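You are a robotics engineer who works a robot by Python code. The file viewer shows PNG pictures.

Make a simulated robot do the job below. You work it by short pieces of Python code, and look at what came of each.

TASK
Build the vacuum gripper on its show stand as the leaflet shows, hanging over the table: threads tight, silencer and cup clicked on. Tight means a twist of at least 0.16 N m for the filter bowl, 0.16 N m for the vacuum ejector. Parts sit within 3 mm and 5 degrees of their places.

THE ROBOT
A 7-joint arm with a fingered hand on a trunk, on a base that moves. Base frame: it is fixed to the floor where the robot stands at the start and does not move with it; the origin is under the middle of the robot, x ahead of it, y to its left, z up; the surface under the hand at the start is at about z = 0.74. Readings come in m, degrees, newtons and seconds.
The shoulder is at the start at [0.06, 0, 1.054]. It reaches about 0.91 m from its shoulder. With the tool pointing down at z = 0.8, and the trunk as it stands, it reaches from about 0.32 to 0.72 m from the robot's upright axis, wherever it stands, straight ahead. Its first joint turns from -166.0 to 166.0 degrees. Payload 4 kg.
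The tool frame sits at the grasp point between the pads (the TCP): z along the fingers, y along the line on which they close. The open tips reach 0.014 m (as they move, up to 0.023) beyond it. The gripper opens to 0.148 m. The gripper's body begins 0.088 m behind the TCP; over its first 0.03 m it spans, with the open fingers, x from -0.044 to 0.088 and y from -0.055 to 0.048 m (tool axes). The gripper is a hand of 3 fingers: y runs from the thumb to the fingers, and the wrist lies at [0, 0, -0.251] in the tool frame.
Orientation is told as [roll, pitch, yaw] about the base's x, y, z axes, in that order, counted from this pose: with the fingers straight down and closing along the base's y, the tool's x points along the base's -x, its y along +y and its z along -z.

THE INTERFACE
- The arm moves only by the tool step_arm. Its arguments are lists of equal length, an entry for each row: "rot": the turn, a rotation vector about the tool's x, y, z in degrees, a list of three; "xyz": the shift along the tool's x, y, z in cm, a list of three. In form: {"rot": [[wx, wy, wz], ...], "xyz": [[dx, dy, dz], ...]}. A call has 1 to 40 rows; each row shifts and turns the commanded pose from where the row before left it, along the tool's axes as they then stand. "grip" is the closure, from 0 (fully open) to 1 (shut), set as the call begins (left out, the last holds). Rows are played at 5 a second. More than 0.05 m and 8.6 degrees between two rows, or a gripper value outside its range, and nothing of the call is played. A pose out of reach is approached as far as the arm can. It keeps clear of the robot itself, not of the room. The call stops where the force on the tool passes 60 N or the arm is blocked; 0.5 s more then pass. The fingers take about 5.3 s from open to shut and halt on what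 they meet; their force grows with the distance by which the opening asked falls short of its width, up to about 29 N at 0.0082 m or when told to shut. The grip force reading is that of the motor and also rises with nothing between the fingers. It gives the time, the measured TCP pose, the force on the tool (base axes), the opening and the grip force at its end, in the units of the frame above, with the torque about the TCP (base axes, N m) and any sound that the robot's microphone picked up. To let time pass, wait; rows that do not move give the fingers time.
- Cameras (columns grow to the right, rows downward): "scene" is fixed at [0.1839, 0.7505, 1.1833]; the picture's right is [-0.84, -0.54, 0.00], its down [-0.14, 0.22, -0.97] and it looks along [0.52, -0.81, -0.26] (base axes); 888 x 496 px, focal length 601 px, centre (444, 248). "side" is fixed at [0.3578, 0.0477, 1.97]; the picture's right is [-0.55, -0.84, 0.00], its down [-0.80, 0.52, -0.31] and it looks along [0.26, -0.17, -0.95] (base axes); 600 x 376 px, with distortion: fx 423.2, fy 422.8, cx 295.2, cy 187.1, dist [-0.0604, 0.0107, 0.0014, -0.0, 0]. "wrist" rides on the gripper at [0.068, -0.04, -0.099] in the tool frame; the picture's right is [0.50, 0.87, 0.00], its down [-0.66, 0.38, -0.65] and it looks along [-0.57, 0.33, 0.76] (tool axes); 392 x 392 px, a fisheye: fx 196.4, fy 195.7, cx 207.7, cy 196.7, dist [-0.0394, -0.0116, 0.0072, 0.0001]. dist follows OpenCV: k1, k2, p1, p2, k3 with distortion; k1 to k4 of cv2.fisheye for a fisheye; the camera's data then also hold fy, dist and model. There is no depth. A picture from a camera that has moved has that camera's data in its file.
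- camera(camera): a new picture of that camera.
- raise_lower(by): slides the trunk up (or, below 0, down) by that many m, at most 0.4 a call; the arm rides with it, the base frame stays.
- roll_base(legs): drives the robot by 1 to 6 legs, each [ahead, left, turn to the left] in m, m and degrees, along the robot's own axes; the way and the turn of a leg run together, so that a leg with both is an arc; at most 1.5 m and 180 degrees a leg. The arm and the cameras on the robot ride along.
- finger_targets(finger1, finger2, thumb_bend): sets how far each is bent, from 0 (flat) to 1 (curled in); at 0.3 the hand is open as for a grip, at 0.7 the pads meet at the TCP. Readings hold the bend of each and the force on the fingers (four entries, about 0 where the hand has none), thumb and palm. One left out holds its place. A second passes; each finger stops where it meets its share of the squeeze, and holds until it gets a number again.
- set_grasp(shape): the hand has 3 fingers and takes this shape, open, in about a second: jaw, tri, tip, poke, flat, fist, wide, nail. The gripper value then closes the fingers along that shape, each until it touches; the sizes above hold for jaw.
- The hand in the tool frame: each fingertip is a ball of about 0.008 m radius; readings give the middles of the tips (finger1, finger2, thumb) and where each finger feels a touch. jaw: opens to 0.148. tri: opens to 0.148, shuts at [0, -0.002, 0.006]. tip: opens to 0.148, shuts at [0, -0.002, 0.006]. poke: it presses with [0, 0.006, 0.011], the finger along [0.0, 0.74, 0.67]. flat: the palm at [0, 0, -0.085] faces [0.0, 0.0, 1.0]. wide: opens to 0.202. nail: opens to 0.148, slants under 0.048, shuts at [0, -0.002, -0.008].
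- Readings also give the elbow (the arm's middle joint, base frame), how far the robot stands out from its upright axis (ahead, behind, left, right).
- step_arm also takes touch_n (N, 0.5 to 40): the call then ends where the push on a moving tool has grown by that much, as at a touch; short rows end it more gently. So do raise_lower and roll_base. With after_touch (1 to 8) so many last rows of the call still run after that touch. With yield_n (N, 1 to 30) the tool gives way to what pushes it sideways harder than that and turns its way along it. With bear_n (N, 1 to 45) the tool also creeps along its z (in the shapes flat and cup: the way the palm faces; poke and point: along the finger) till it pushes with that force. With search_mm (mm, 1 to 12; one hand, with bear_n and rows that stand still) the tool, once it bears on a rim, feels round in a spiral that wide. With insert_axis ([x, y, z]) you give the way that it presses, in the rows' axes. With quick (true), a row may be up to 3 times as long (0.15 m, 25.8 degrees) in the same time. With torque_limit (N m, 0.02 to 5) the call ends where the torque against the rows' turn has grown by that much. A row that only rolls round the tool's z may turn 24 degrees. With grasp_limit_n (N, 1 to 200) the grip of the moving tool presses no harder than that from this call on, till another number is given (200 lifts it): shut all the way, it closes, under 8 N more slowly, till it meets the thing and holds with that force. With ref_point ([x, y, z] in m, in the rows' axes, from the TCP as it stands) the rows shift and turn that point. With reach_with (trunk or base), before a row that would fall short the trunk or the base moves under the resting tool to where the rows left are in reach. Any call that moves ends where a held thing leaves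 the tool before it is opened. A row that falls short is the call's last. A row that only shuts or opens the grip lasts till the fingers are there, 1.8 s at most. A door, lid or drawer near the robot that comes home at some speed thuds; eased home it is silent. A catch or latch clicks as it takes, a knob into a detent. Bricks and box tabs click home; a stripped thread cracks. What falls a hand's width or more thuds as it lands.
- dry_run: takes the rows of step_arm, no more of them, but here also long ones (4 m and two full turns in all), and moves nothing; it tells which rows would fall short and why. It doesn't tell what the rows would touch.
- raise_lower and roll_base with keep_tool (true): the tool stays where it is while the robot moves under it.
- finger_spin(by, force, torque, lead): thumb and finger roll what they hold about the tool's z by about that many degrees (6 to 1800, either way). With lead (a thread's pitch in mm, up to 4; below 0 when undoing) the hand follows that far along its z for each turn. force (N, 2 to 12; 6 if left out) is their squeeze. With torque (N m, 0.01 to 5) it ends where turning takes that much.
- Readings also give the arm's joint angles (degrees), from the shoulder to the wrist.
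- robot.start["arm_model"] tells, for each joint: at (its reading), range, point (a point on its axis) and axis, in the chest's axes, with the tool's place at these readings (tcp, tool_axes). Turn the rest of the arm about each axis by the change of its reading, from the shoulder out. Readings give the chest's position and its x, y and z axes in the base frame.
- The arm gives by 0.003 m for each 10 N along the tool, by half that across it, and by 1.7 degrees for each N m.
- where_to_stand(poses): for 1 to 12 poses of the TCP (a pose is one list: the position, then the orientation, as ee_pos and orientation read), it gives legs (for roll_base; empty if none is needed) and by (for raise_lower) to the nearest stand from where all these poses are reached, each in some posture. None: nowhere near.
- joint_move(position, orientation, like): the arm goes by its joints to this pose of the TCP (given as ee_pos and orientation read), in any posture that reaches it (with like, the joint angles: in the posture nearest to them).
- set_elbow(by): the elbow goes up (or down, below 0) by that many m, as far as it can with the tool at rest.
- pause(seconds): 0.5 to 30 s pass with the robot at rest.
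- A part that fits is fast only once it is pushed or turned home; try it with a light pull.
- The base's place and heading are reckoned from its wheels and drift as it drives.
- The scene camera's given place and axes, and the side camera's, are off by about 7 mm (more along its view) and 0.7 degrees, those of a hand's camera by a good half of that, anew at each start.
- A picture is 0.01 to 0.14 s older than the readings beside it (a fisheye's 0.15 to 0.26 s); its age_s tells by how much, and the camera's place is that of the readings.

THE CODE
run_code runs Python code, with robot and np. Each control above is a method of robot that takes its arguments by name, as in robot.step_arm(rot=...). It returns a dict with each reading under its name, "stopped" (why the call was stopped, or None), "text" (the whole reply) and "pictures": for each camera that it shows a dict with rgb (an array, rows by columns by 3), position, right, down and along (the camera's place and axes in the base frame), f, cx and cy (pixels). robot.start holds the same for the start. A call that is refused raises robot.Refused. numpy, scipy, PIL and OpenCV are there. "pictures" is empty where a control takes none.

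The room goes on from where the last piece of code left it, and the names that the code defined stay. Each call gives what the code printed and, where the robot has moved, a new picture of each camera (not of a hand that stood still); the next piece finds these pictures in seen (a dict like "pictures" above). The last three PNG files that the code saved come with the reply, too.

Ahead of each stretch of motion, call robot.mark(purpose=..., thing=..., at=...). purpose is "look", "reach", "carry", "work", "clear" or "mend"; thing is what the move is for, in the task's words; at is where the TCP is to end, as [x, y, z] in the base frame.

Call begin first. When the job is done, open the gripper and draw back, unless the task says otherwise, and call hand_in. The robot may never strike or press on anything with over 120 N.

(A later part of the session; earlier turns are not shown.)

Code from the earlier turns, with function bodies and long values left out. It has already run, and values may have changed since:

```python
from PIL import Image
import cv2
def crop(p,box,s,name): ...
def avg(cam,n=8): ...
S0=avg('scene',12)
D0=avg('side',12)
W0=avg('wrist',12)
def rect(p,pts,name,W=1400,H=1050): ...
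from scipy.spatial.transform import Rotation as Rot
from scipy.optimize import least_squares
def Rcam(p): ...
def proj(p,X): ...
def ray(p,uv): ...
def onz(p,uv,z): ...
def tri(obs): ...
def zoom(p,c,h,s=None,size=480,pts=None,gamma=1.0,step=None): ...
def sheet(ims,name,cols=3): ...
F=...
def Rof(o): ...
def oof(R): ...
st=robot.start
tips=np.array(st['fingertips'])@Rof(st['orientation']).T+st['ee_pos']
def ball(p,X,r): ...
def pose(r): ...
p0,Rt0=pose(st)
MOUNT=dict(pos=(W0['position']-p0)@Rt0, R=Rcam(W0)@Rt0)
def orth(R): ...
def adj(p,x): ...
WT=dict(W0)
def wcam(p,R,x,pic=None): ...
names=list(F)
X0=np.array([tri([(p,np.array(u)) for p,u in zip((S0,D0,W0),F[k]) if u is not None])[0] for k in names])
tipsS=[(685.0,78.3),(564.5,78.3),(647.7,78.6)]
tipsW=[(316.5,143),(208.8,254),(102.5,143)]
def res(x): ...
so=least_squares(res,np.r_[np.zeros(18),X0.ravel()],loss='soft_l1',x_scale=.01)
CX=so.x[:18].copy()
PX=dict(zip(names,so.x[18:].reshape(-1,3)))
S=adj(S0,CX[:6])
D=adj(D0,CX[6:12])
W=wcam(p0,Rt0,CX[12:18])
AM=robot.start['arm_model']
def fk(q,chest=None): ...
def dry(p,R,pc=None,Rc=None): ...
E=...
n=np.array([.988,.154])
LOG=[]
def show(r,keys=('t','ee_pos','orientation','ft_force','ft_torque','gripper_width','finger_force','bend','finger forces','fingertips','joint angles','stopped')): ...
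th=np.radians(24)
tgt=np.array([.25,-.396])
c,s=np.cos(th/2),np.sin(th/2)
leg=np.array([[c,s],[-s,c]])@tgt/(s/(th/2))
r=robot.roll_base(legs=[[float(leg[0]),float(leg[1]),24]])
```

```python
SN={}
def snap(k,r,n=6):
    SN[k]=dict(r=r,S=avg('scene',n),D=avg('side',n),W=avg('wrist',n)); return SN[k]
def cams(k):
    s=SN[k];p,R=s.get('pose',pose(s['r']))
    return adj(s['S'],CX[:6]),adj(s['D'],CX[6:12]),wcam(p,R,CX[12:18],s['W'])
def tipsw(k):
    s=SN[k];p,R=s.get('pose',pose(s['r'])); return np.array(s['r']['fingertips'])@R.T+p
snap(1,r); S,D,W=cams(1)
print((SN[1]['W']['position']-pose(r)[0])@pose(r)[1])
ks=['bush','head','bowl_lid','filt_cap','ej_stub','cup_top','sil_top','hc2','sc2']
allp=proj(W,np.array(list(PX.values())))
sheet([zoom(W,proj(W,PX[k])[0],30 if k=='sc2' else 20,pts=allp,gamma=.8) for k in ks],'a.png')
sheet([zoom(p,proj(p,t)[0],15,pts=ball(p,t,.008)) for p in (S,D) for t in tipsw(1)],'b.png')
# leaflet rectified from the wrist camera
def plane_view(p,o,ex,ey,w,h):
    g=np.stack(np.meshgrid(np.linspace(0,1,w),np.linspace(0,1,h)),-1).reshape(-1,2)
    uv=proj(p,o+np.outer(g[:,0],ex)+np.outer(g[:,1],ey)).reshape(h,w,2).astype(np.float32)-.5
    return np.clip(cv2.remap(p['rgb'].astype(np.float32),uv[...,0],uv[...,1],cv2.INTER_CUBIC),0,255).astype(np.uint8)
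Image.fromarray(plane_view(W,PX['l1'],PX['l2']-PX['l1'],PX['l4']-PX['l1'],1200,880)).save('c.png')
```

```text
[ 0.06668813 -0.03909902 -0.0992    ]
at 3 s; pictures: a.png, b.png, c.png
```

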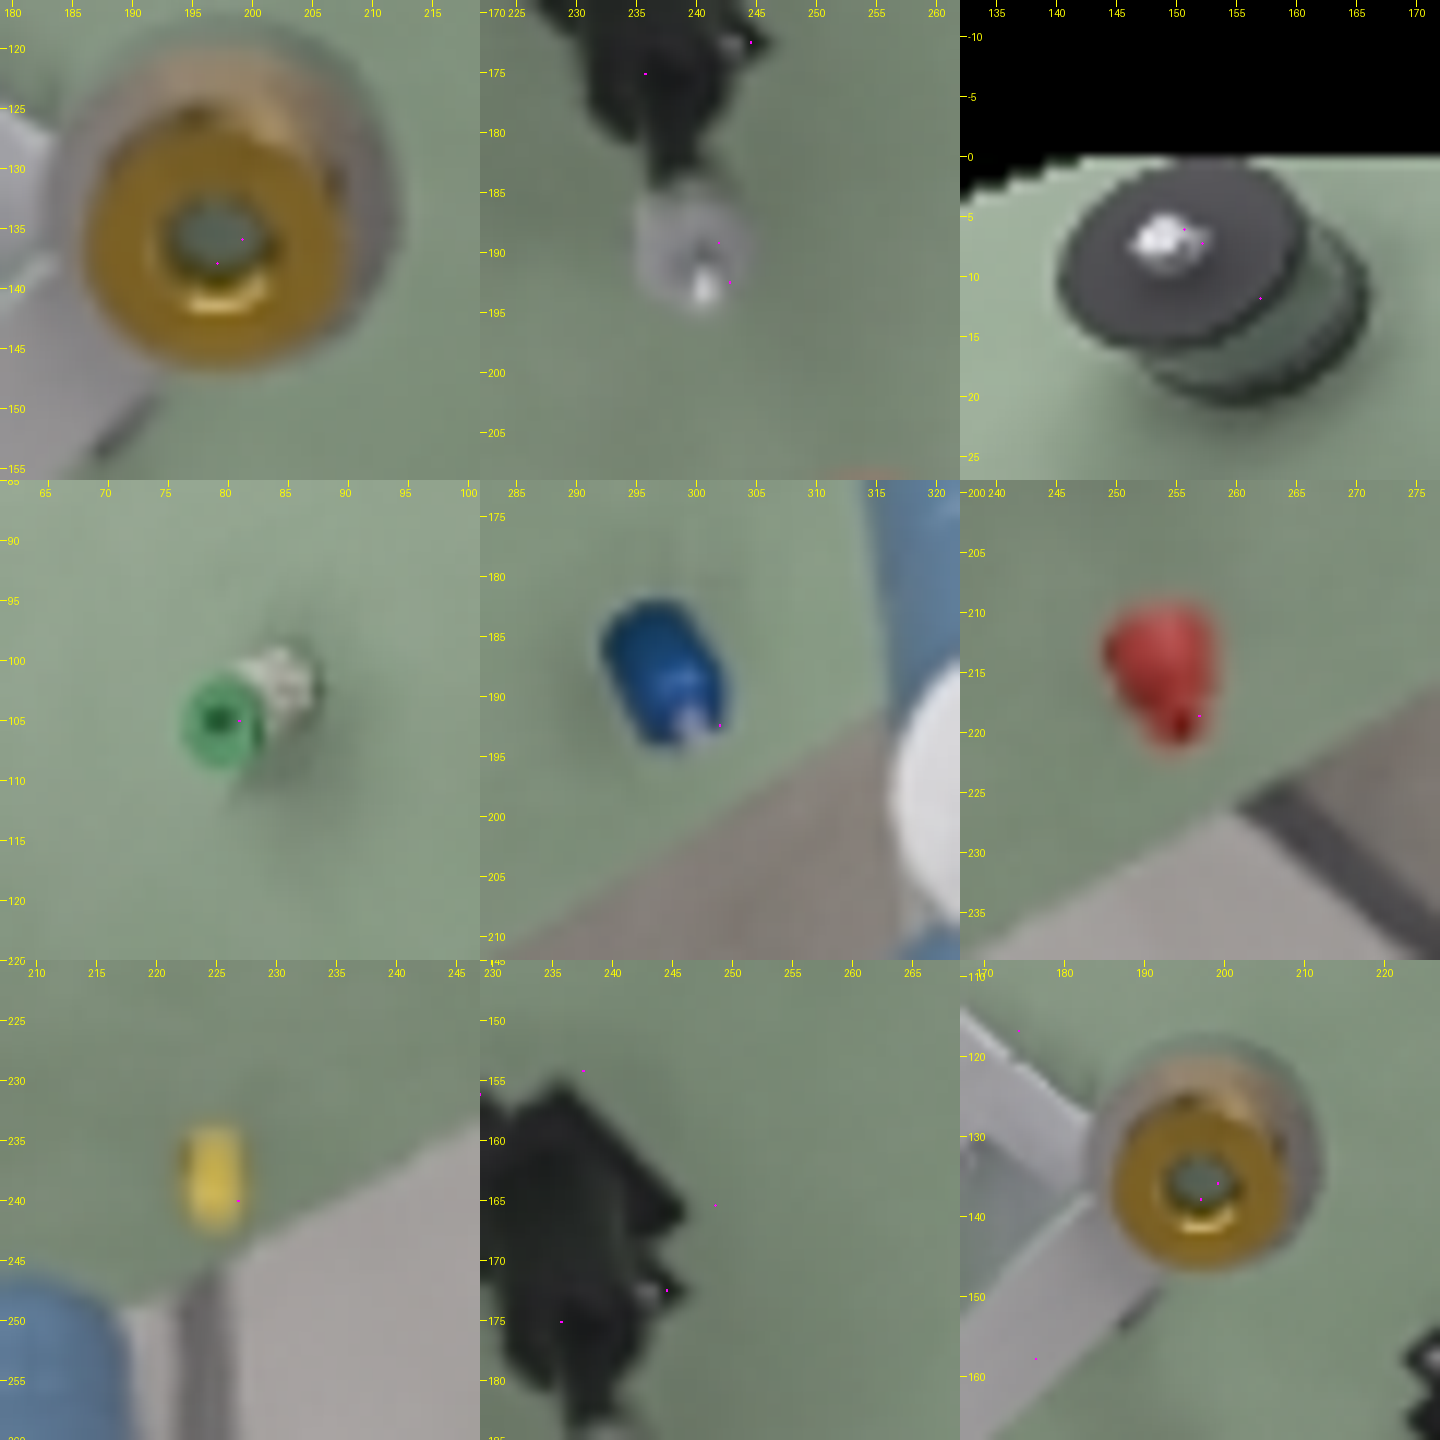

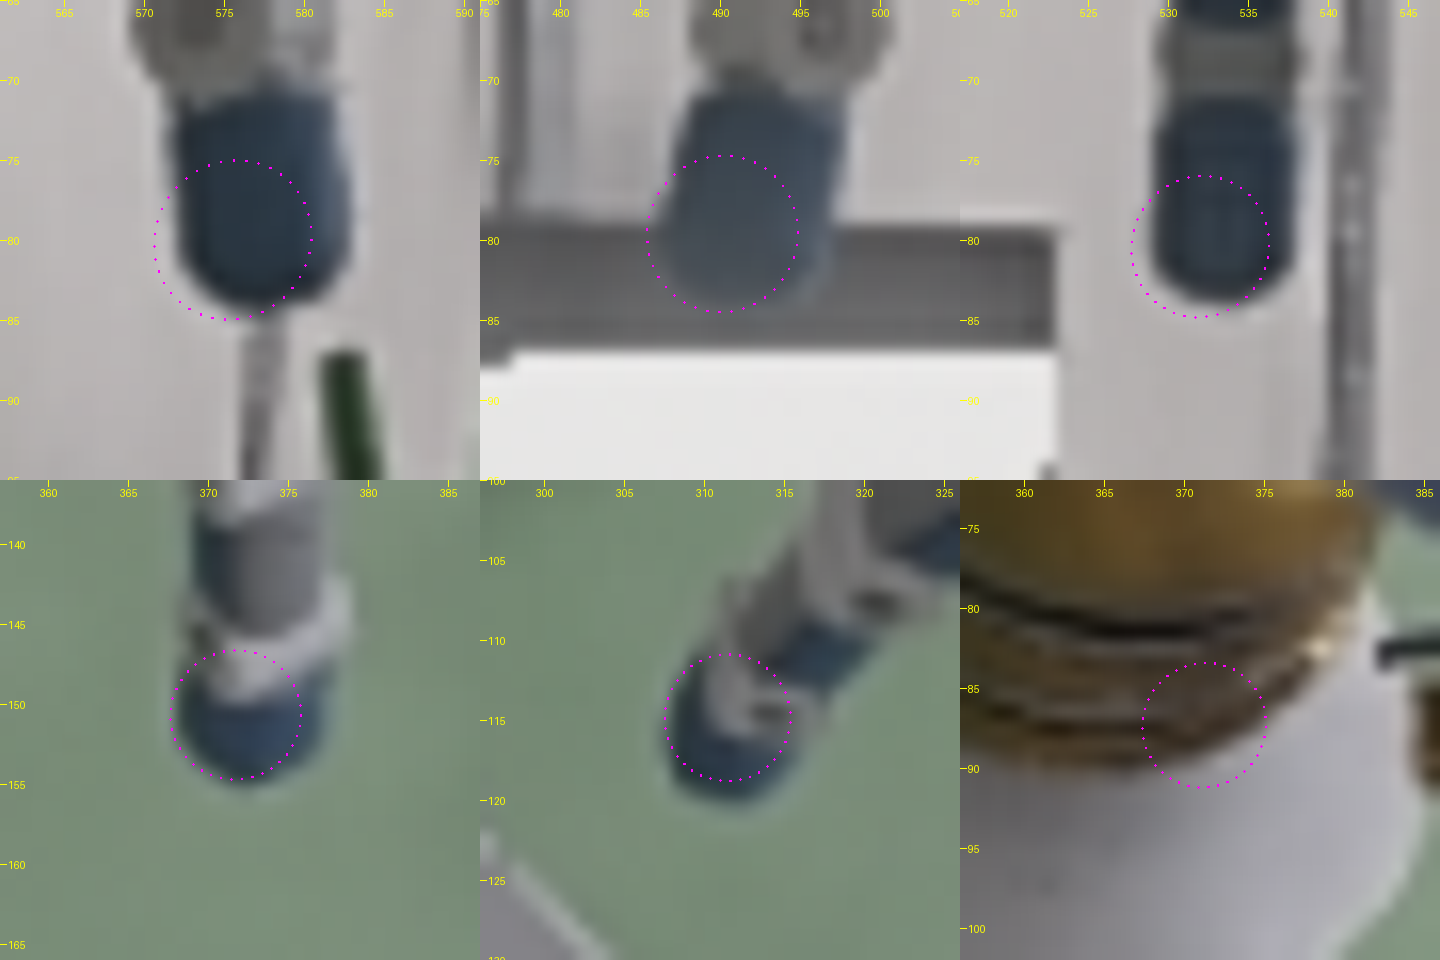

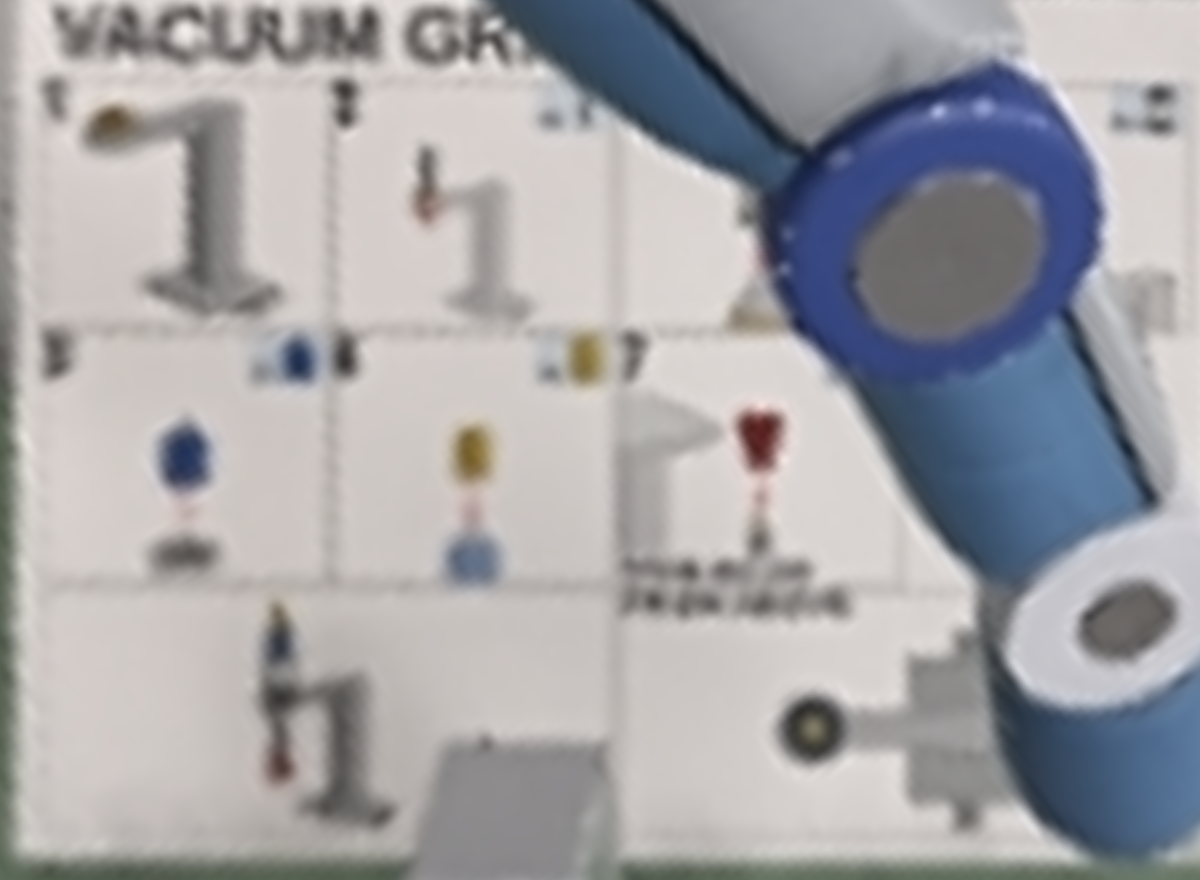

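```python
SN[0]=dict(r=st,S=S0,D=D0,W=W0,stn=0); SN[1]['stn']=1
OBS=[]; TOBS=[]
for k,v in F.items():
    for c,u in zip('SDW',v):
        if u is not None and k!='sc3': OBS.append((0,c,k,u,.7 if k in('bowl_base','stem_stub','l1','l2','l4') else .4))
for i in range(3): TOBS+= [(0,'S',i,tipsS[i],1.),(0,'W',i,tipsW[i],2.5)]
for k,u in dict(bush=(196.8,136.9),head=(239.9,189.9),stem_stub=(240.6,193),bowl_lid=(150.4,8.0),filt_cap=(79.4,105.0),ej_stub=(299.7,192.8),cup_top=(254.4,219.2),sil_top=(224.7,240.6),hc2=(246.3,166),hc3=(235.6,154.7),hs1=(242.9,172.4)).items(): OBS.append((1,'W',k,u,.4))
TOBS+=[(1,'S',0,(577.4,79.3),.7),(1,'S',1,(491.6,79.2),.7),(1,'S',2,(533.5,79.6),.7),(1,'D',0,(372.5,150.6),.7),(1,'D',1,(311.9,115.8),.7)]
STN=1; DR={}
def drift(p,R,d):
    Z=Rot.from_rotvec([0,0,d[2]]).as_matrix(); c=np.array([.6,-.2,0]); return Z@(p-c)+c+[d[0],d[1],0],Z@R
def BA(verbose=True):
    global CX,PX
    nm=sorted({o[2] for o in OBS}); sk=sorted({o[0] for o in OBS}|{o[0] for o in TOBS}); sts=sorted({SN[k]['stn'] for k in sk}-{STN})
    X0=np.array([PX[k] for k in nm]); a=18;b=a+3*len(sts);c=b+6*len(sk)
    grp={}
    for o in OBS: grp.setdefault((o[0],o[1]),[]).append(o)
    def poses(x):
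        out={}
        for j,k in enumerate(sk):
            p,R=SN[k].get('pose0',pose(SN[k]['r'])); e=x[b+6*j:b+6*j+6]
            p=p+e[:3];R=Rot.from_rotvec(e[3:]).as_matrix()@R
            if SN[k]['stn']!=STN: i=sts.index(SN[k]['stn']); p,R=drift(p,R,x[a+3*i:a+3*i+3])
            out[k]=(p,R)
        return out
    def f(x,rep=False):
        ps=poses(x);X=x[c:].reshape(-1,3);r=[];cf={'S':adj(S0,x[:6]),'D':adj(D0,x[6:12])};cw={k:wcam(*ps[k],x[12:18]) for k in sk}
        for (k,cm),os in grp.items():
            e=proj(cw[k] if cm=='W' else cf[cm],X[[nm.index(o[2]) for o in os]])-[o[3] for o in os]
            r.append((e/np.array([[o[4]] for o in os])).ravel())
            if rep:
                for o,ei in zip(os,e):
                    if abs(ei).max()>2.2*o[4]: print('  res',o,ei.round(1))
        for k,cm,i,u,s in TOBS:
            e=proj(cw[k] if cm=='W' else cf[cm],ps[k][0]+ps[k][1]@SN[k]['r']['fingertips'][i])[0]-u; r.append(e/s)
            if rep and abs(e).max()>2*s: print('  tip',k,cm,i,e.round(1))
        r.append(x[:18]/np.r_[[.005]*3,[.009]*3,[.005]*3,[.009]*3,[.003]*3,[.005]*3])
        r.append(x[a:b]/np.tile([.01,.01,.02],len(sts)))
        r.append(x[b:c]/np.concatenate([SN[k].get('sig',[.0006]*3+[.0012]*3) for k in sk]))
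        return np.concatenate(r)
    so=least_squares(f,np.r_[CX,np.zeros(c-a),X0.ravel()],loss='soft_l1',f_scale=2,x_scale=.003,max_nfev=30)
    x=so.x;CX=x[:18].copy();PX.update(zip(nm,x[c:].reshape(-1,3)))
    for k,v in poses(x).items(): SN[k]['pose']=v
    if verbose:
        f(x,True);print(CX.reshape(3,6).round(4),'drift',x[a:b].round(4),'rms',so.fun.std().round(2))
        sd=np.sqrt(np.diag(np.linalg.pinv(so.jac.T@so.jac)))[c:].reshape(-1,3)
        for k,s in zip(nm,sd):
            if k[:2] not in('hs','hc','sc','l1','l2','l4'): print(k,PX[k].round(4),(s*1000).round(1))
BA()
from scipy.spatial.transform import Slerp
CP,CR=pose(r)
def rows_for(wps,v=.18,w=35,blend=.04,nmin=2,ease=True):
    """wps: list of (p,R); smooth path from the commanded pose"""
    ps=[CP]+[np.array(a,float) for a,b in wps];Rs=[CR]
    for a,b in wps: Rs.append(Rs[-1] if b is None else b)
    T=np.r_[0,np.cumsum([max(np.linalg.norm(ps[i+1]-ps[i])/v,np.degrees(Rot.from_matrix(Rs[i].T@Rs[i+1]).magnitude())/w,1e-4) for i in range(len(wps))])]
    ta=min(.4,T[-1]) if ease else 1e-6
    n=max(nmin,int(np.ceil((T[-1]+ta)/.2))); tt=np.linspace(0,1,400)
    vel=np.clip(np.minimum(tt,1-tt)*n*.2/ta,0,1); s=np.cumsum(vel);s=(s-s[0])/(s[-1]-s[0])*T[-1]
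    ts=np.clip(np.interp(np.arange(1,n+1)/n,tt,s),0,T[-1]); sl=Slerp(T,Rot.from_matrix(Rs)); ps=np.array(ps)
    out=[]
    for t in ts:
        h=min(blend/v,t,T[-1]-t); u=t+np.linspace(-h,h,11)
        out.append((np.array([np.interp(u,T,ps[:,j]).mean() for j in range(3)]),sl(t).as_matrix()))
    return out
def to_rows(path):
    p,R=CP,CR;rot=[];xyz=[]
    for a,b in path:
        xyz.append((100*R.T@(a-p)).tolist());rot.append(Rot.from_matrix(R.T@b).as_rotvec(degrees=True).tolist());p,R=a,b
    return rot,xyz
def campose(r):
    w=r['pictures']['wrist'] if r.get('pictures') and 'wrist' in r['pictures'] else robot.camera(camera='wrist')['pictures']['wrist']
    R=orth(Rcam(w).T@MOUNT['R']); return w['position']-R@WT['position'],R
def play(path,quiet=False,**kw):
    global CP,CR
    for i in range(0,len(path),40):
        part=path[i:i+40];rot,xyz=to_rows(part)
        r=robot.step_arm(rot=rot,xyz=xyz,**kw); CP,CR=part[-1]
        if r['stopped'] or 'bear_n' in kw or 'yield_n' in kw:
            CP,CR=campose(r); break
    if not quiet:
        show(r); p,R=campose(r); print('cmd',CP.round(4),oof(CR).round(2),'cam',p.round(4),oof(R).round(2))
    return r
def go(wps,v=.18,w=35,blend=.04,nmin=2,hold=0,**kw):
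    path=rows_for(wps,v,w,blend,nmin); return play(path+[path[-1]]*hold,**kw)
def still(n,**kw): return play([(CP,CR)]*n,**kw)
def check(wps):
    Rs=[CR]
    for a,b in wps: Rs.append(Rs[-1] if b is None else b)
    rot,xyz=to_rows([(np.array(a,float),R) for (a,b),R in zip(wps,Rs[1:])]); print(robot.dry_run(rot=rot,xyz=xyz)['text'])
RV=Rof([0,0,24.2]); h=PX['head'];b=PX['bush']
check([(h+[0,0,.08],RV),(h,RV),(h+[0,0,.25],RV),(b+[0,0,.16],RV),(b,RV),(PX['filt_cap']+[0,0,.1],RV),(PX['filt_cap'],RV),(PX['bowl_lid'],RV),(b+[0,0,.16],RV),(PX['ej_stub'],RV)])
```

```text
res (0, 'S', 'hs2', (431.5, 349), 0.4) [-1.  -0.2]
  res (0, 'D', 'hs2', (258.5, 201.3), 0.4) [1.2 0.5]
[[ 0.0003 -0.0025 -0.0001  0.0042  0.0004 -0.0155]
 [ 0.0002  0.0015 -0.0015  0.0062  0.0015 -0.0019]
 [ 0.0073 -0.0041 -0.0029 -0.0027 -0.001  -0.0015]] drift [ 0.0029 -0.0023 -0.0055] rms 0.57
bowl_base [ 0.5917 -0.5498  0.7423] [2.4 3.9 3.2]
bowl_lid [ 0.5902 -0.545   0.8094] [1.7 2.4 2.2]
bowl_stub [ 0.5898 -0.5447  0.8232] [1.8 2.8 2.3]
bush [ 0.6775 -0.2271  0.9656] [1.2 1.4 1.4]
cup_top [0.7567 0.2417 0.78  ] [2.3 2.3 2.4]
ej_stub [0.5479 0.212  0.7895] [2.  2.2 2.1]
filt_cap [ 0.943  -0.4983  0.7782] [2.5 2.8 2.7]
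head [ 0.7042 -0.0014  0.8754] [1.6 1.7 1.7]
sil_top [0.935  0.2995 0.7723] [2.8 2.5 2.9]
stem_stub [ 0.7035 -0.0017  0.8901] [1.7 1.8 1.8]
every row is in reach
fingertips at the last pose, as now bent (base frame): [[0.466, 0.22, 0.783], [0.595, 0.278, 0.784], [0.581, 0.137, 0.784]]
at 3 s; pictures: scene, wrist, side
```

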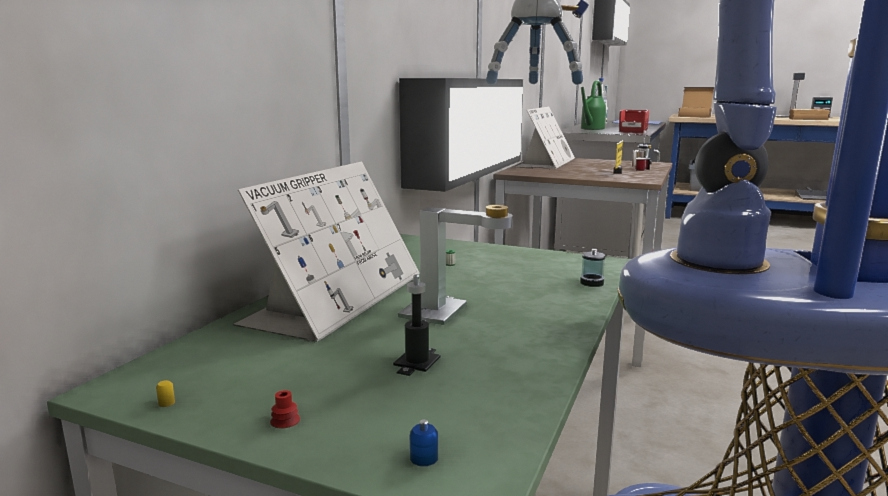

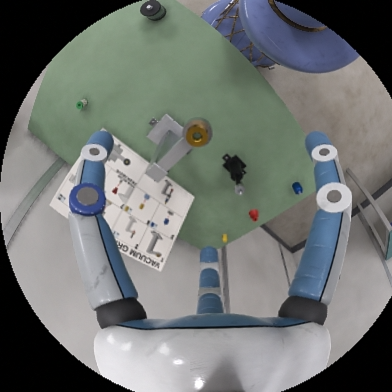

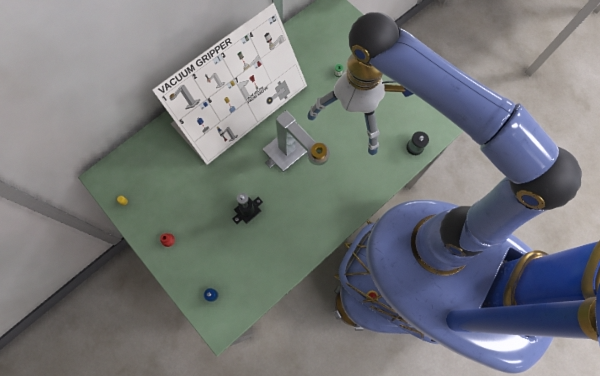

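```python
CP,CR=campose(r); print(CP,oof(CR)); CR=Rof([0,0,oof(CR)[2]])
h=PX['head']
robot.mark(purpose='reach',thing='stem of the vacuum gripper',at=[float(h[0]),float(h[1]),0.88])
r=go([(h+[0,0,.13],RV),(h+[0,0,.05],RV)],grip=0.62,v=.16)
snap(2,r); SN[2]['stn']=1; SN[2]['pose0']=SN[2]['pose']=campose(r)
def circ(c,rad,n=36,ax=(0,0,1)):
    ax=np.array(ax,float);ax/=np.linalg.norm(ax);a=np.cross([0,1,0],ax);a/=np.linalg.norm(a);b=np.cross(ax,a)
    t=np.linspace(0,2*np.pi,n,endpoint=False); return np.array(c)+rad*(np.outer(np.cos(t),a)+np.outer(np.sin(t),b))
S,D,W=cams(2)
allp=np.vstack([np.array(list(PX.values())),circ(PX['head'],.014),circ(PX['bush'],.02)])
sheet([zoom(W,proj(W,PX[k])[0],hh,pts=proj(W,allp),gamma=.8) for k,hh in [('head',25),('bush',25),('ej_stub',20),('cup_top',20),('sil_top',20),('hc2',50)]],'a.png')
sheet([zoom(S,proj(S,CP)[0],40,pts=np.vstack([ball(S,t,.008) for t in tipsw(2)]+[proj(S,allp)]),size=720),zoom(W,(208,196),90,pts=np.vstack([ball(W,t,.008) for t in tipsw(2)]),size=720)],'b.png')
```

```text
[ 0.62890741 -0.26062131  1.19775728] [1.93195868e-02 4.73895127e-02 2.42279968e+01]
t: 6.5 | ee_pos: [0.7022, -0.0039, 0.9243] | orientation: [0.0, 0.0, 24.2] | ft_force: [0.1, 0.1, 0.1] | ft_torque: [-0.02, 0.01, 0.05] | gripper_width: 0.0562 | finger_force: 0.0 | bend: [0.55, 0.55, 0.55] | finger forces: [0.0, 0.0, 0.1, 0.1, 0.1, 0.1] | fingertips: [[0.0312, 0.0172, 0.0059], [-0.032, 0.018, 0.0065], [-0.0003, -0.0357, 0.006]] | joint angles: [-15.1, 38.0, 5.3, 80.6, -3.7, 61.6, -69.0] | joints allow a turn about the tool's z of: [280.0, -130.0]
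cmd [ 0.7042 -0.0014  0.9254] [ 0.   0.  24.2] cam [ 0.7022 -0.0028  0.9248] [ 0.05  0.1  24.11]
at 6 s; pictures: scene, wrist, side, a.png, b.png
```

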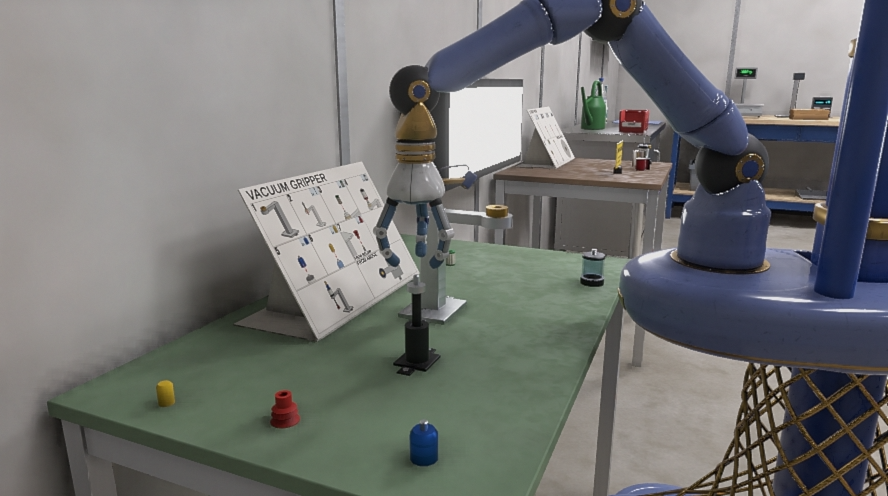

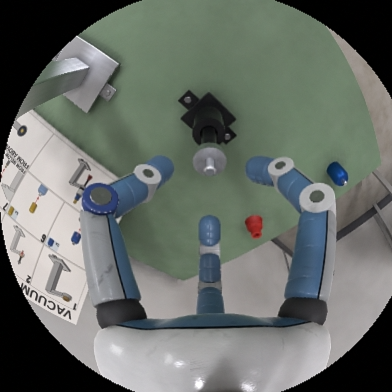

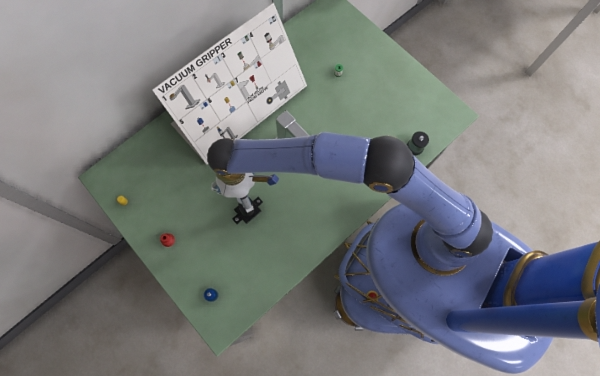

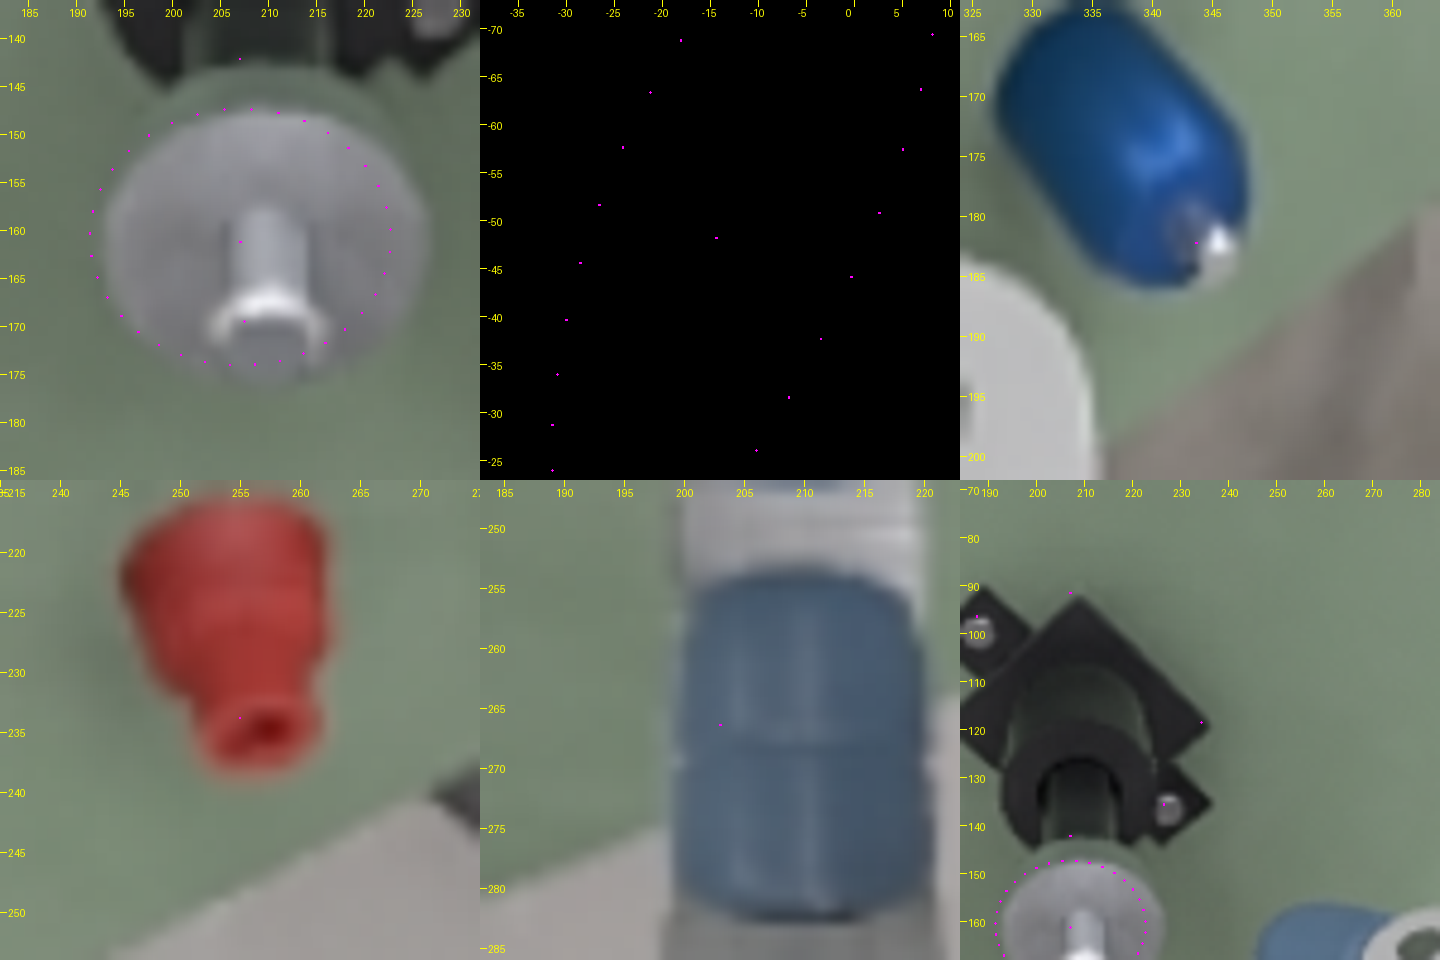

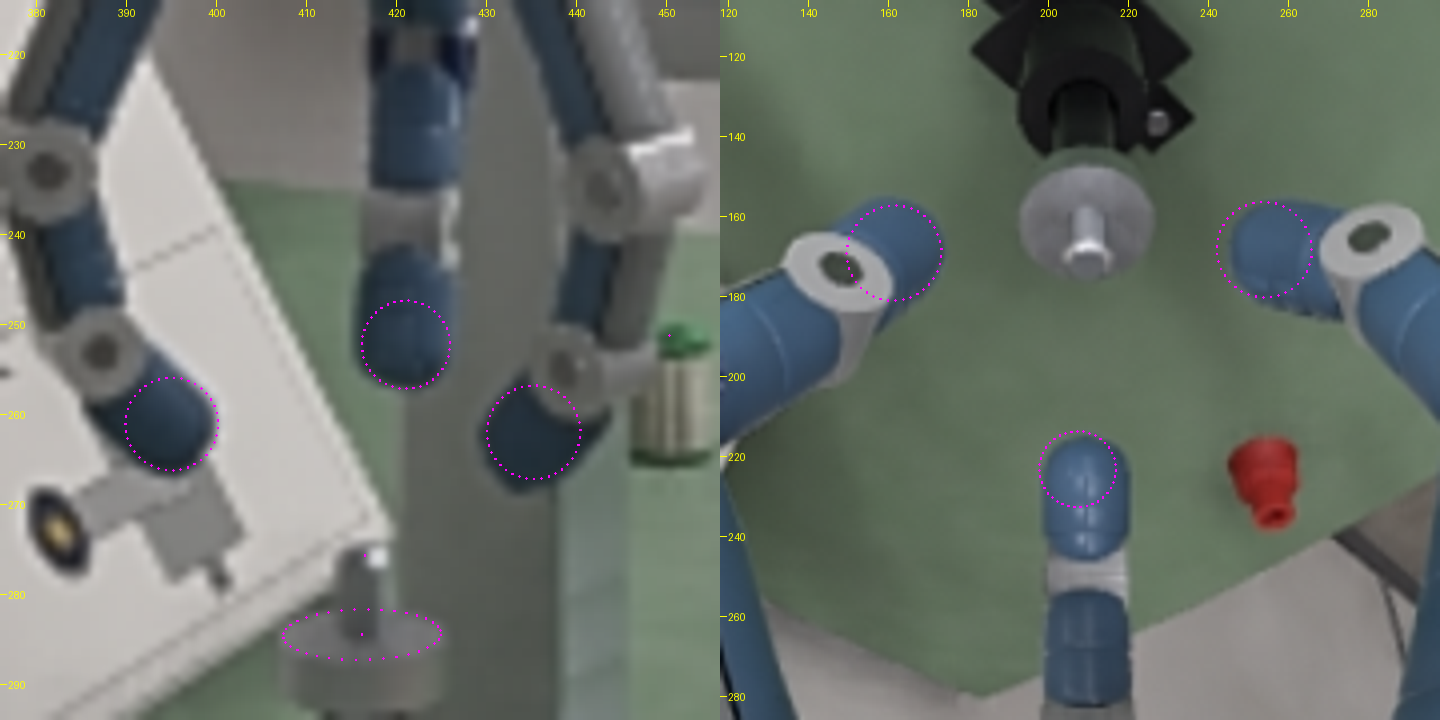

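```python
def symtips(w,z=.006):
    q=w/2+.008; return [[q*.866,q/2,z],[-q*.866,q/2,z],[0,-q,z]]
for k in (0,1,2):
    SN[k]['r']=dict(SN[k]['r']); SN[k]['r']['fingertips']=symtips(SN[k]['r']['gripper_width'])
def meanpose(k):
    s=SN[k];p,R=campose(dict(pictures=dict(wrist=s['W']))); return (p+pose(s['r'])[0])/2,orth(R+pose(s['r'])[1])
for k in (0,1,2): SN[k]['pose0']=meanpose(k)
def addobs(k,c,s=.4,**d):
    for n,u in d.items(): OBS.append((k,c,n,u,s))
addobs(2,'W',head=(209.8,162.3),stem_stub=(210.1,171.5),ej_stub=(345.3,183.8),cup_top=(256.7,235),hc2=(236.2,119.2),hc3=(208.8,92.3),hs1=(227.4,137),hs2=(188,99.5))
OBS=[o for o in OBS if o[:3]!=(0,'S','hs2')]
TOBS+=[(2,'W',0,(257,168),1.2),(2,'W',1,(209.5,224),1.2),(2,'W',2,(161.5,167.7),1.2),(2,'S',0,(434.6,262.6),.6),(2,'S',1,(394.6,261.3),.6),(2,'S',2,(421,252.3),.6)]
BA()
print(SN[2]['pose'][0],oof(SN[2]['pose'][1]))
print([robot.camera(camera='wrist')['pictures']['wrist']['position'] for i in range(2)], r['pictures']['wrist']['position'])
print(r['text'])
def snp(r,sym=True):
    k=max(SN)+1; snap(k,dict(r)); SN[k]['stn']=STN; SN[k]['pose0']=SN[k]['pose']=meanpose(k); SN[k]['cmd']=(CP.copy(),CR.copy())
    if sym: SN[k]['r']['fingertips']=symtips(r['gripper_width'])
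    print('snap',k,SN[k]['pose'][0].round(4),oof(SN[k]['pose'][1]).round(2)); return k
S,D,W=cams(2)
def zat(p,X,v):
    zs=np.linspace(X[2]-.25,X[2]+.25,2001); uv=proj(p,np.c_[np.full(2001,X[0]),np.full(2001,X[1]),zs]); return zs[np.argmin(abs(uv[:,1]-v))].round(4)
def mmpp(p,X): return (np.array(X)-p['position'])@p['along']/p['f']*1000
for k,vs,ws in [('head',[275.5,284.7,291,325,359],[18.3,9,5.5]),('bush',[207,215.5,226],[22.3,31]),('filt_cap',[249.5,251.3,264.5],[9.7]),('bowl_lid',[249.3,255,257,276.5,282.5],[23,21.3,24,5]),('ej_stub',[421.7,429.5,434,459],[28.3,8]),('cup_top',[394,408,420.5],[16.7,25.7,30]),('sil_top',[383.2,403],[16.7])]:
    print(k,[zat(S,PX[k],v) for v in vs],(np.array(ws)*mmpp(S,PX[k])).round(1))
```

```text
[[-0.0006 -0.0053  0.0025  0.0062  0.0023 -0.0134]
 [ 0.0014  0.     -0.0023  0.0076  0.0028  0.0001]
 [ 0.0065 -0.0049 -0.0025 -0.0044  0.0006 -0.0035]] drift [ 0.003  -0.0014 -0.0055] rms 0.51
bowl_base [ 0.592  -0.5479  0.7428] [2.2 3.6 2.8]
bowl_lid [ 0.5906 -0.5433  0.8096] [1.5 1.9 1.8]
bowl_stub [ 0.5902 -0.5429  0.8235] [1.7 2.3 1.9]
bush [ 0.6773 -0.2262  0.966 ] [0.9 0.9 1. ]
cup_top [0.7544 0.2424 0.782 ] [1.3 1.2 1.3]
ej_stub [0.5464 0.2125 0.7918] [1.1 1.3 1.2]
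filt_cap [ 0.9424 -0.4958  0.7781] [2.1 2.1 2.2]
head [ 7.030e-01 -7.000e-04  8.763e-01] [0.8 0.8 1. ]
sil_top [0.9326 0.3001 0.7737] [1.8 1.5 1.6]
stem_stub [ 0.7028 -0.0009  0.8912] [0.8 0.9 1.2]
[ 0.70242142 -0.00352344  0.92439804] [-1.14074403e-02  8.01292656e-02  2.41601878e+01]
Traceback (most recent call last):
  File "code11", line 16, in <module>
    print([robot.camera(camera='wrist')['pictures']['wrist']['position'] for i in range(2)], r['pictures']['wrist']['position'])
                                                                                             ~~~~~~~~~~~~~^^^^^^^^^
KeyError: 'wrist'
at 6 s; pictures: none, as the robot has not moved
```

```python
print([robot.camera(camera='wrist')['pictures']['wrist']['position'] for i in range(2)], list(r['pictures']))
print(r['text'])
def snp(r,sym=True):
    k=max(SN)+1; snap(k,dict(r)); SN[k]['stn']=STN; SN[k]['pose0']=SN[k]['pose']=meanpose(k); SN[k]['cmd']=(CP.copy(),CR.copy())
    if sym: SN[k]['r']['fingertips']=symtips(r['gripper_width'])
    print('snap',k,SN[k]['pose'][0].round(4),oof(SN[k]['pose'][1]).round(2)); return k
np.set_printoptions(suppress=True)
S,D,W=cams(2)
def zat(p,X,v):
    zs=np.linspace(X[2]-.25,X[2]+.25,2001); uv=proj(p,np.c_[np.full(2001,X[0]),np.full(2001,X[1]),zs]); return float(zs[np.argmin(abs(uv[:,1]-v))].round(4))
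def mmpp(p,X): return (np.array(X)-p['position'])@p['along']/p['f']*1000
for k,vs,ws in [('head',[275.5,284.7,291,325,359],[18.3,9,5.5]),('bush',[207,215.5,226],[22.3,31]),('filt_cap',[249.5,251.3,264.5],[9.7]),('bowl_lid',[249.3,255,257,276.5,282.5],[23,21.3,24,5]),('ej_stub',[421.7,429.5,434,459],[28.3,8]),('cup_top',[394,408,420.5],[16.7,25.7,30]),('sil_top',[383.2,403],[16.7])]:
    print(k,[zat(S,PX[k],v) for v in vs],(np.array(ws)*mmpp(S,PX[k])).round(1))
```

```text
[array([ 0.6567, -0.0671,  1.0239]), array([ 0.6567, -0.0671,  1.0239])] []
t: 6.5
ee_pos: [0.7022, -0.0039, 0.9243]
orientation: [0.0, 0.0, 24.2]
ft_force: [0.1, 0.1, 0.1]
ft_torque: [-0.02, 0.01, 0.05]
gripper_width: 0.0562
finger_force: 0.0
shape: jaw
bend: [0.55, 0.55, 0.55]
finger forces: [0.0, 0.0, 0.1, 0.1, 0.1, 0.1]
fingertips: [[0.0312, 0.0172, 0.0059], [-0.032, 0.018, 0.0065], [-0.0003, -0.0357, 0.006]]
joint angles: [-15.1, 38.0, 5.3, 80.6, -3.7, 61.6, -69.0]
elbow: [0.4882, -0.215, 1.298]
joints allow a turn about the tool's z of: [280.0, -130.0]
trunk travel left (down, up): [-0.489, 0.101]
robot x, y, heading: [0.2526, -0.3913, 24.2]
stands out: [0.637, 0.299, 0.32, 0.32]
chest position: [0.254, -0.391, 1.0527]
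chest axes: [[0.9121, 0.4099, -0.0001], [-0.4099, 0.9121, -0.0001], [0.0001, 0.0002, 1.0]]
head [0.8913, 0.8761, 0.8653, 0.8071, 0.7468] [29.2 14.3  8.8]
bush [0.966, 0.95, 0.93] [41. 57.]
filt_cap [0.7826, 0.7778, 0.7433] [24.4]
bowl_lid [0.8234, 0.8099, 0.8051, 0.7586, 0.7444] [52.1 48.2 54.3 11.3]
ej_stub [0.7916, 0.7811, 0.7748, 0.7401] [34.2  9.7]
cup_top [0.782, 0.7608, 0.7418] [22.5 34.6 40.4]
sil_top [0.774, 0.7425] [23.8]
at 6 s; pictures: none, as the robot has not moved
```

```python
CP=SN[2]['pose'][0].copy(); h=PX['head'].copy()
r=go([([h[0],h[1],.90],RV),([h[0],h[1],.8765],RV)],grip=0.72,v=.07,blend=.01)
r=still(1,grip=1.0,grasp_limit_n=20)
k=snp(r); S,D,W=cams(k)
allp=np.vstack([circ(PX['head'],.0148),[PX['head'],PX['stem_stub']]])
sheet([zoom(S,proj(S,CP)[0],40,pts=np.vstack([ball(S,t,.008) for t in tipsw(k)]+[proj(S,allp)]),size=720),zoom(W,(208,186),50,pts=np.vstack([ball(W,t,.008) for t in tipsw(k)]+[proj(W,allp)]),size=720)],'b.png')
```

```text
t: 8.1 | ee_pos: [0.7026, -0.0007, 0.8768] | orientation: [0.0, 0.0, 24.2] | ft_force: [-0.4, -1.1, 0.6] | ft_torque: [0.0, -0.02, 0.02] | gripper_width: 0.0408 | finger_force: 0.1 | bend: [0.59, 0.59, 0.59] | finger forces: [0.0, 0.0, 0.0, 0.0, 0.0, 0.0] | fingertips: [[0.0248, 0.0139, 0.0058], [-0.024, 0.0135, 0.0064], [-0.0003, -0.0298, 0.0055]] | joint angles: [-15.4, 42.0, 5.2, 82.5, -4.3, 55.7, -68.3] | joints allow a turn about the tool's z of: [280.0, -130.0]
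cmd [ 0.703  -0.0007  0.8765] [ 0.   0.  24.2] cam [ 0.7019 -0.0006  0.878 ] [ 0.01  0.13 24.1 ]
t: 9.4 | ee_pos: [0.7026, -0.0008, 0.8767] | orientation: [0.0, 0.0, 24.2] | ft_force: [-0.7, 0.3, 0.4] | mean force: [0.21, 0.02, 0.0] | ft_torque: [-0.02, -0.02, -0.03] | gripper_width: 0.0277 | finger_force: 19.6 | bend: [0.64, 0.64, 0.62] | finger forces: [16.8, 17.3, 0.0, 0.1, 17.4, 0.0] | fingertips: [[0.0166, 0.0098, 0.005], [-0.0179, 0.0103, 0.0048], [0.0004, -0.0196, 0.005]] | touch: [[0.012, 0.0071, 0.0053], [-0.0133, 0.0066, 0.0045], [0.0001, -0.0154, 0.0046]] | joint angles: [-15.4, 42.0, 5.2, 82.5, -4.3, 55.7, -68.3] | joints allow a turn about the tool's z of: [280.0, -130.0]
cmd [ 0.703  -0.0007  0.8765] [ 0.   0.  24.2] cam [ 0.7019 -0.0007  0.8779] [ 0.01  0.13 24.1 ]
snap 3 [ 0.7023 -0.0007  0.8773] [ 0.01  0.07 24.15]
at 9 s; pictures: scene, wrist, side, b.png
```

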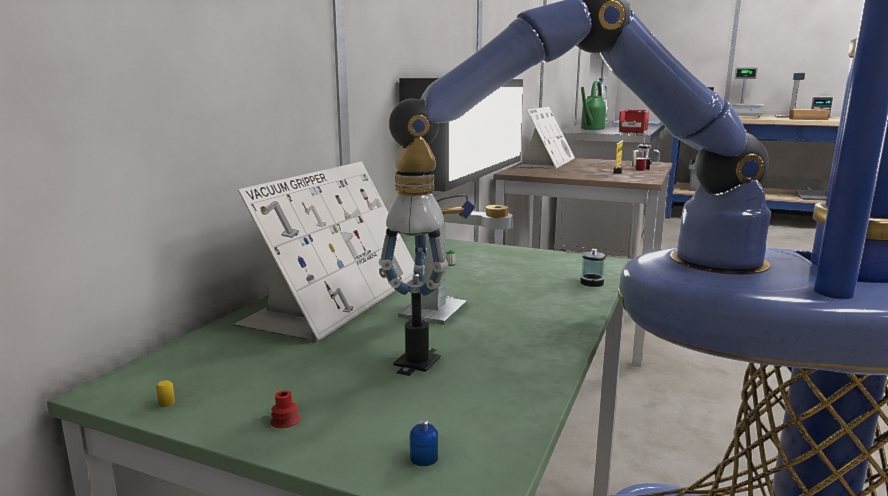

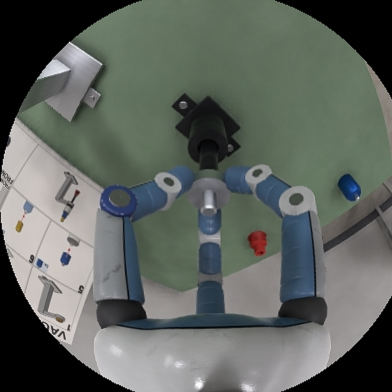

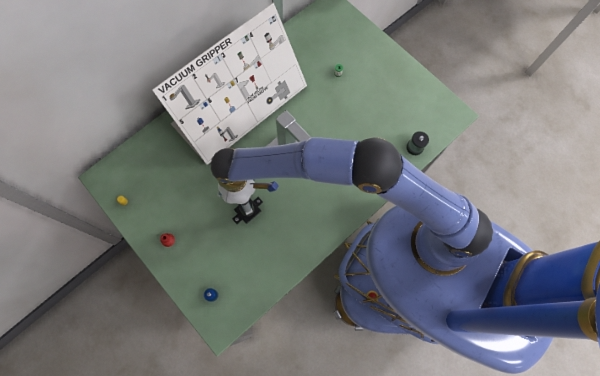

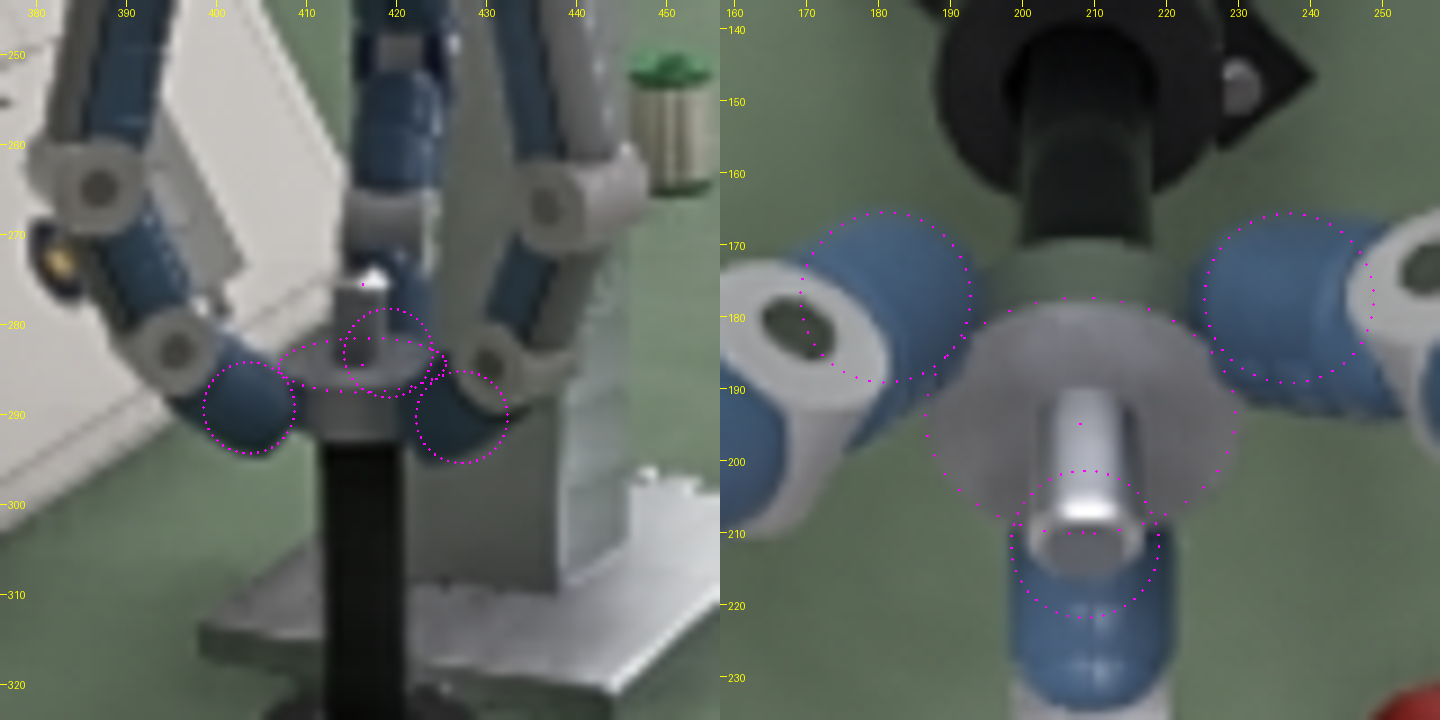

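```python
b=PX['bush'].copy()
robot.mark(purpose='carry',thing='stem of the vacuum gripper',at=[float(b[0]),float(b[1]),0.978])
r=go([([h[0],h[1],1.02],RV),([h[0]-.005,h[1]-.07,1.125],RV),([b[0],b[1],1.12],RV)],v=.12,blend=.04,hold=1)
k=snp(r); S,D,W=cams(k); p,R=SN[k]['pose']
def cylpts(p,R,prof,n=24): return np.vstack([circ(p+R[:,2]*z,rad,n,R[:,2]) for z,rad in prof])
allp=np.vstack([circ(PX['bush'],.0205),[PX['bush']],cylpts(p,R,[(.011,.007),(.06,.007),(.11,.007),(.13,.004)])])
sheet([zoom(S,proj(S,CP-[0,0,.08])[0],56,pts=proj(S,allp),size=720),zoom(W,proj(W,b)[0],30,pts=proj(W,allp),size=720),zoom(S,proj(S,b+[0,0,.02])[0],22,pts=proj(S,allp),size=720),zoom(D,proj(D,b)[0],25,pts=proj(D,allp),size=720)],'b.png',2)
```

```text
t: 13.9 | ee_pos: [0.6789, -0.2263, 1.1204] | orientation: [0.0, 0.0, 24.2] | ft_force: [-0.6, 0.1, -1.8] | ft_torque: [0.01, 0.02, 0.0] | gripper_width: 0.027 | finger_force: 19.8 | bend: [0.64, 0.64, 0.62] | finger forces: [16.9, 17.6, 0.1, 0.0, 18.6, 0.0] | fingertips: [[0.0174, 0.0093, 0.0049], [-0.0179, 0.0103, 0.0048], [0.0004, -0.0196, 0.005]] | touch: [[0.0119, 0.0067, 0.0048], [-0.0133, 0.0064, 0.0053], [0.0, -0.0159, 0.0046]] | joint angles: [4.0, 6.0, 1.0, 92.8, -0.1, 81.1, -93.1] | joints allow a turn about the tool's z of: [270.0, -80.0]
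cmd [ 0.6773 -0.2262  1.12  ] [ 0.   0.  24.2] cam [ 0.6784 -0.2253  1.1215] [ 0.05  0.09 24.14]
snap 4 [ 0.6787 -0.2258  1.121 ] [ 0.03  0.04 24.17]
at 14 s; pictures: scene, wrist, side, b.png
```

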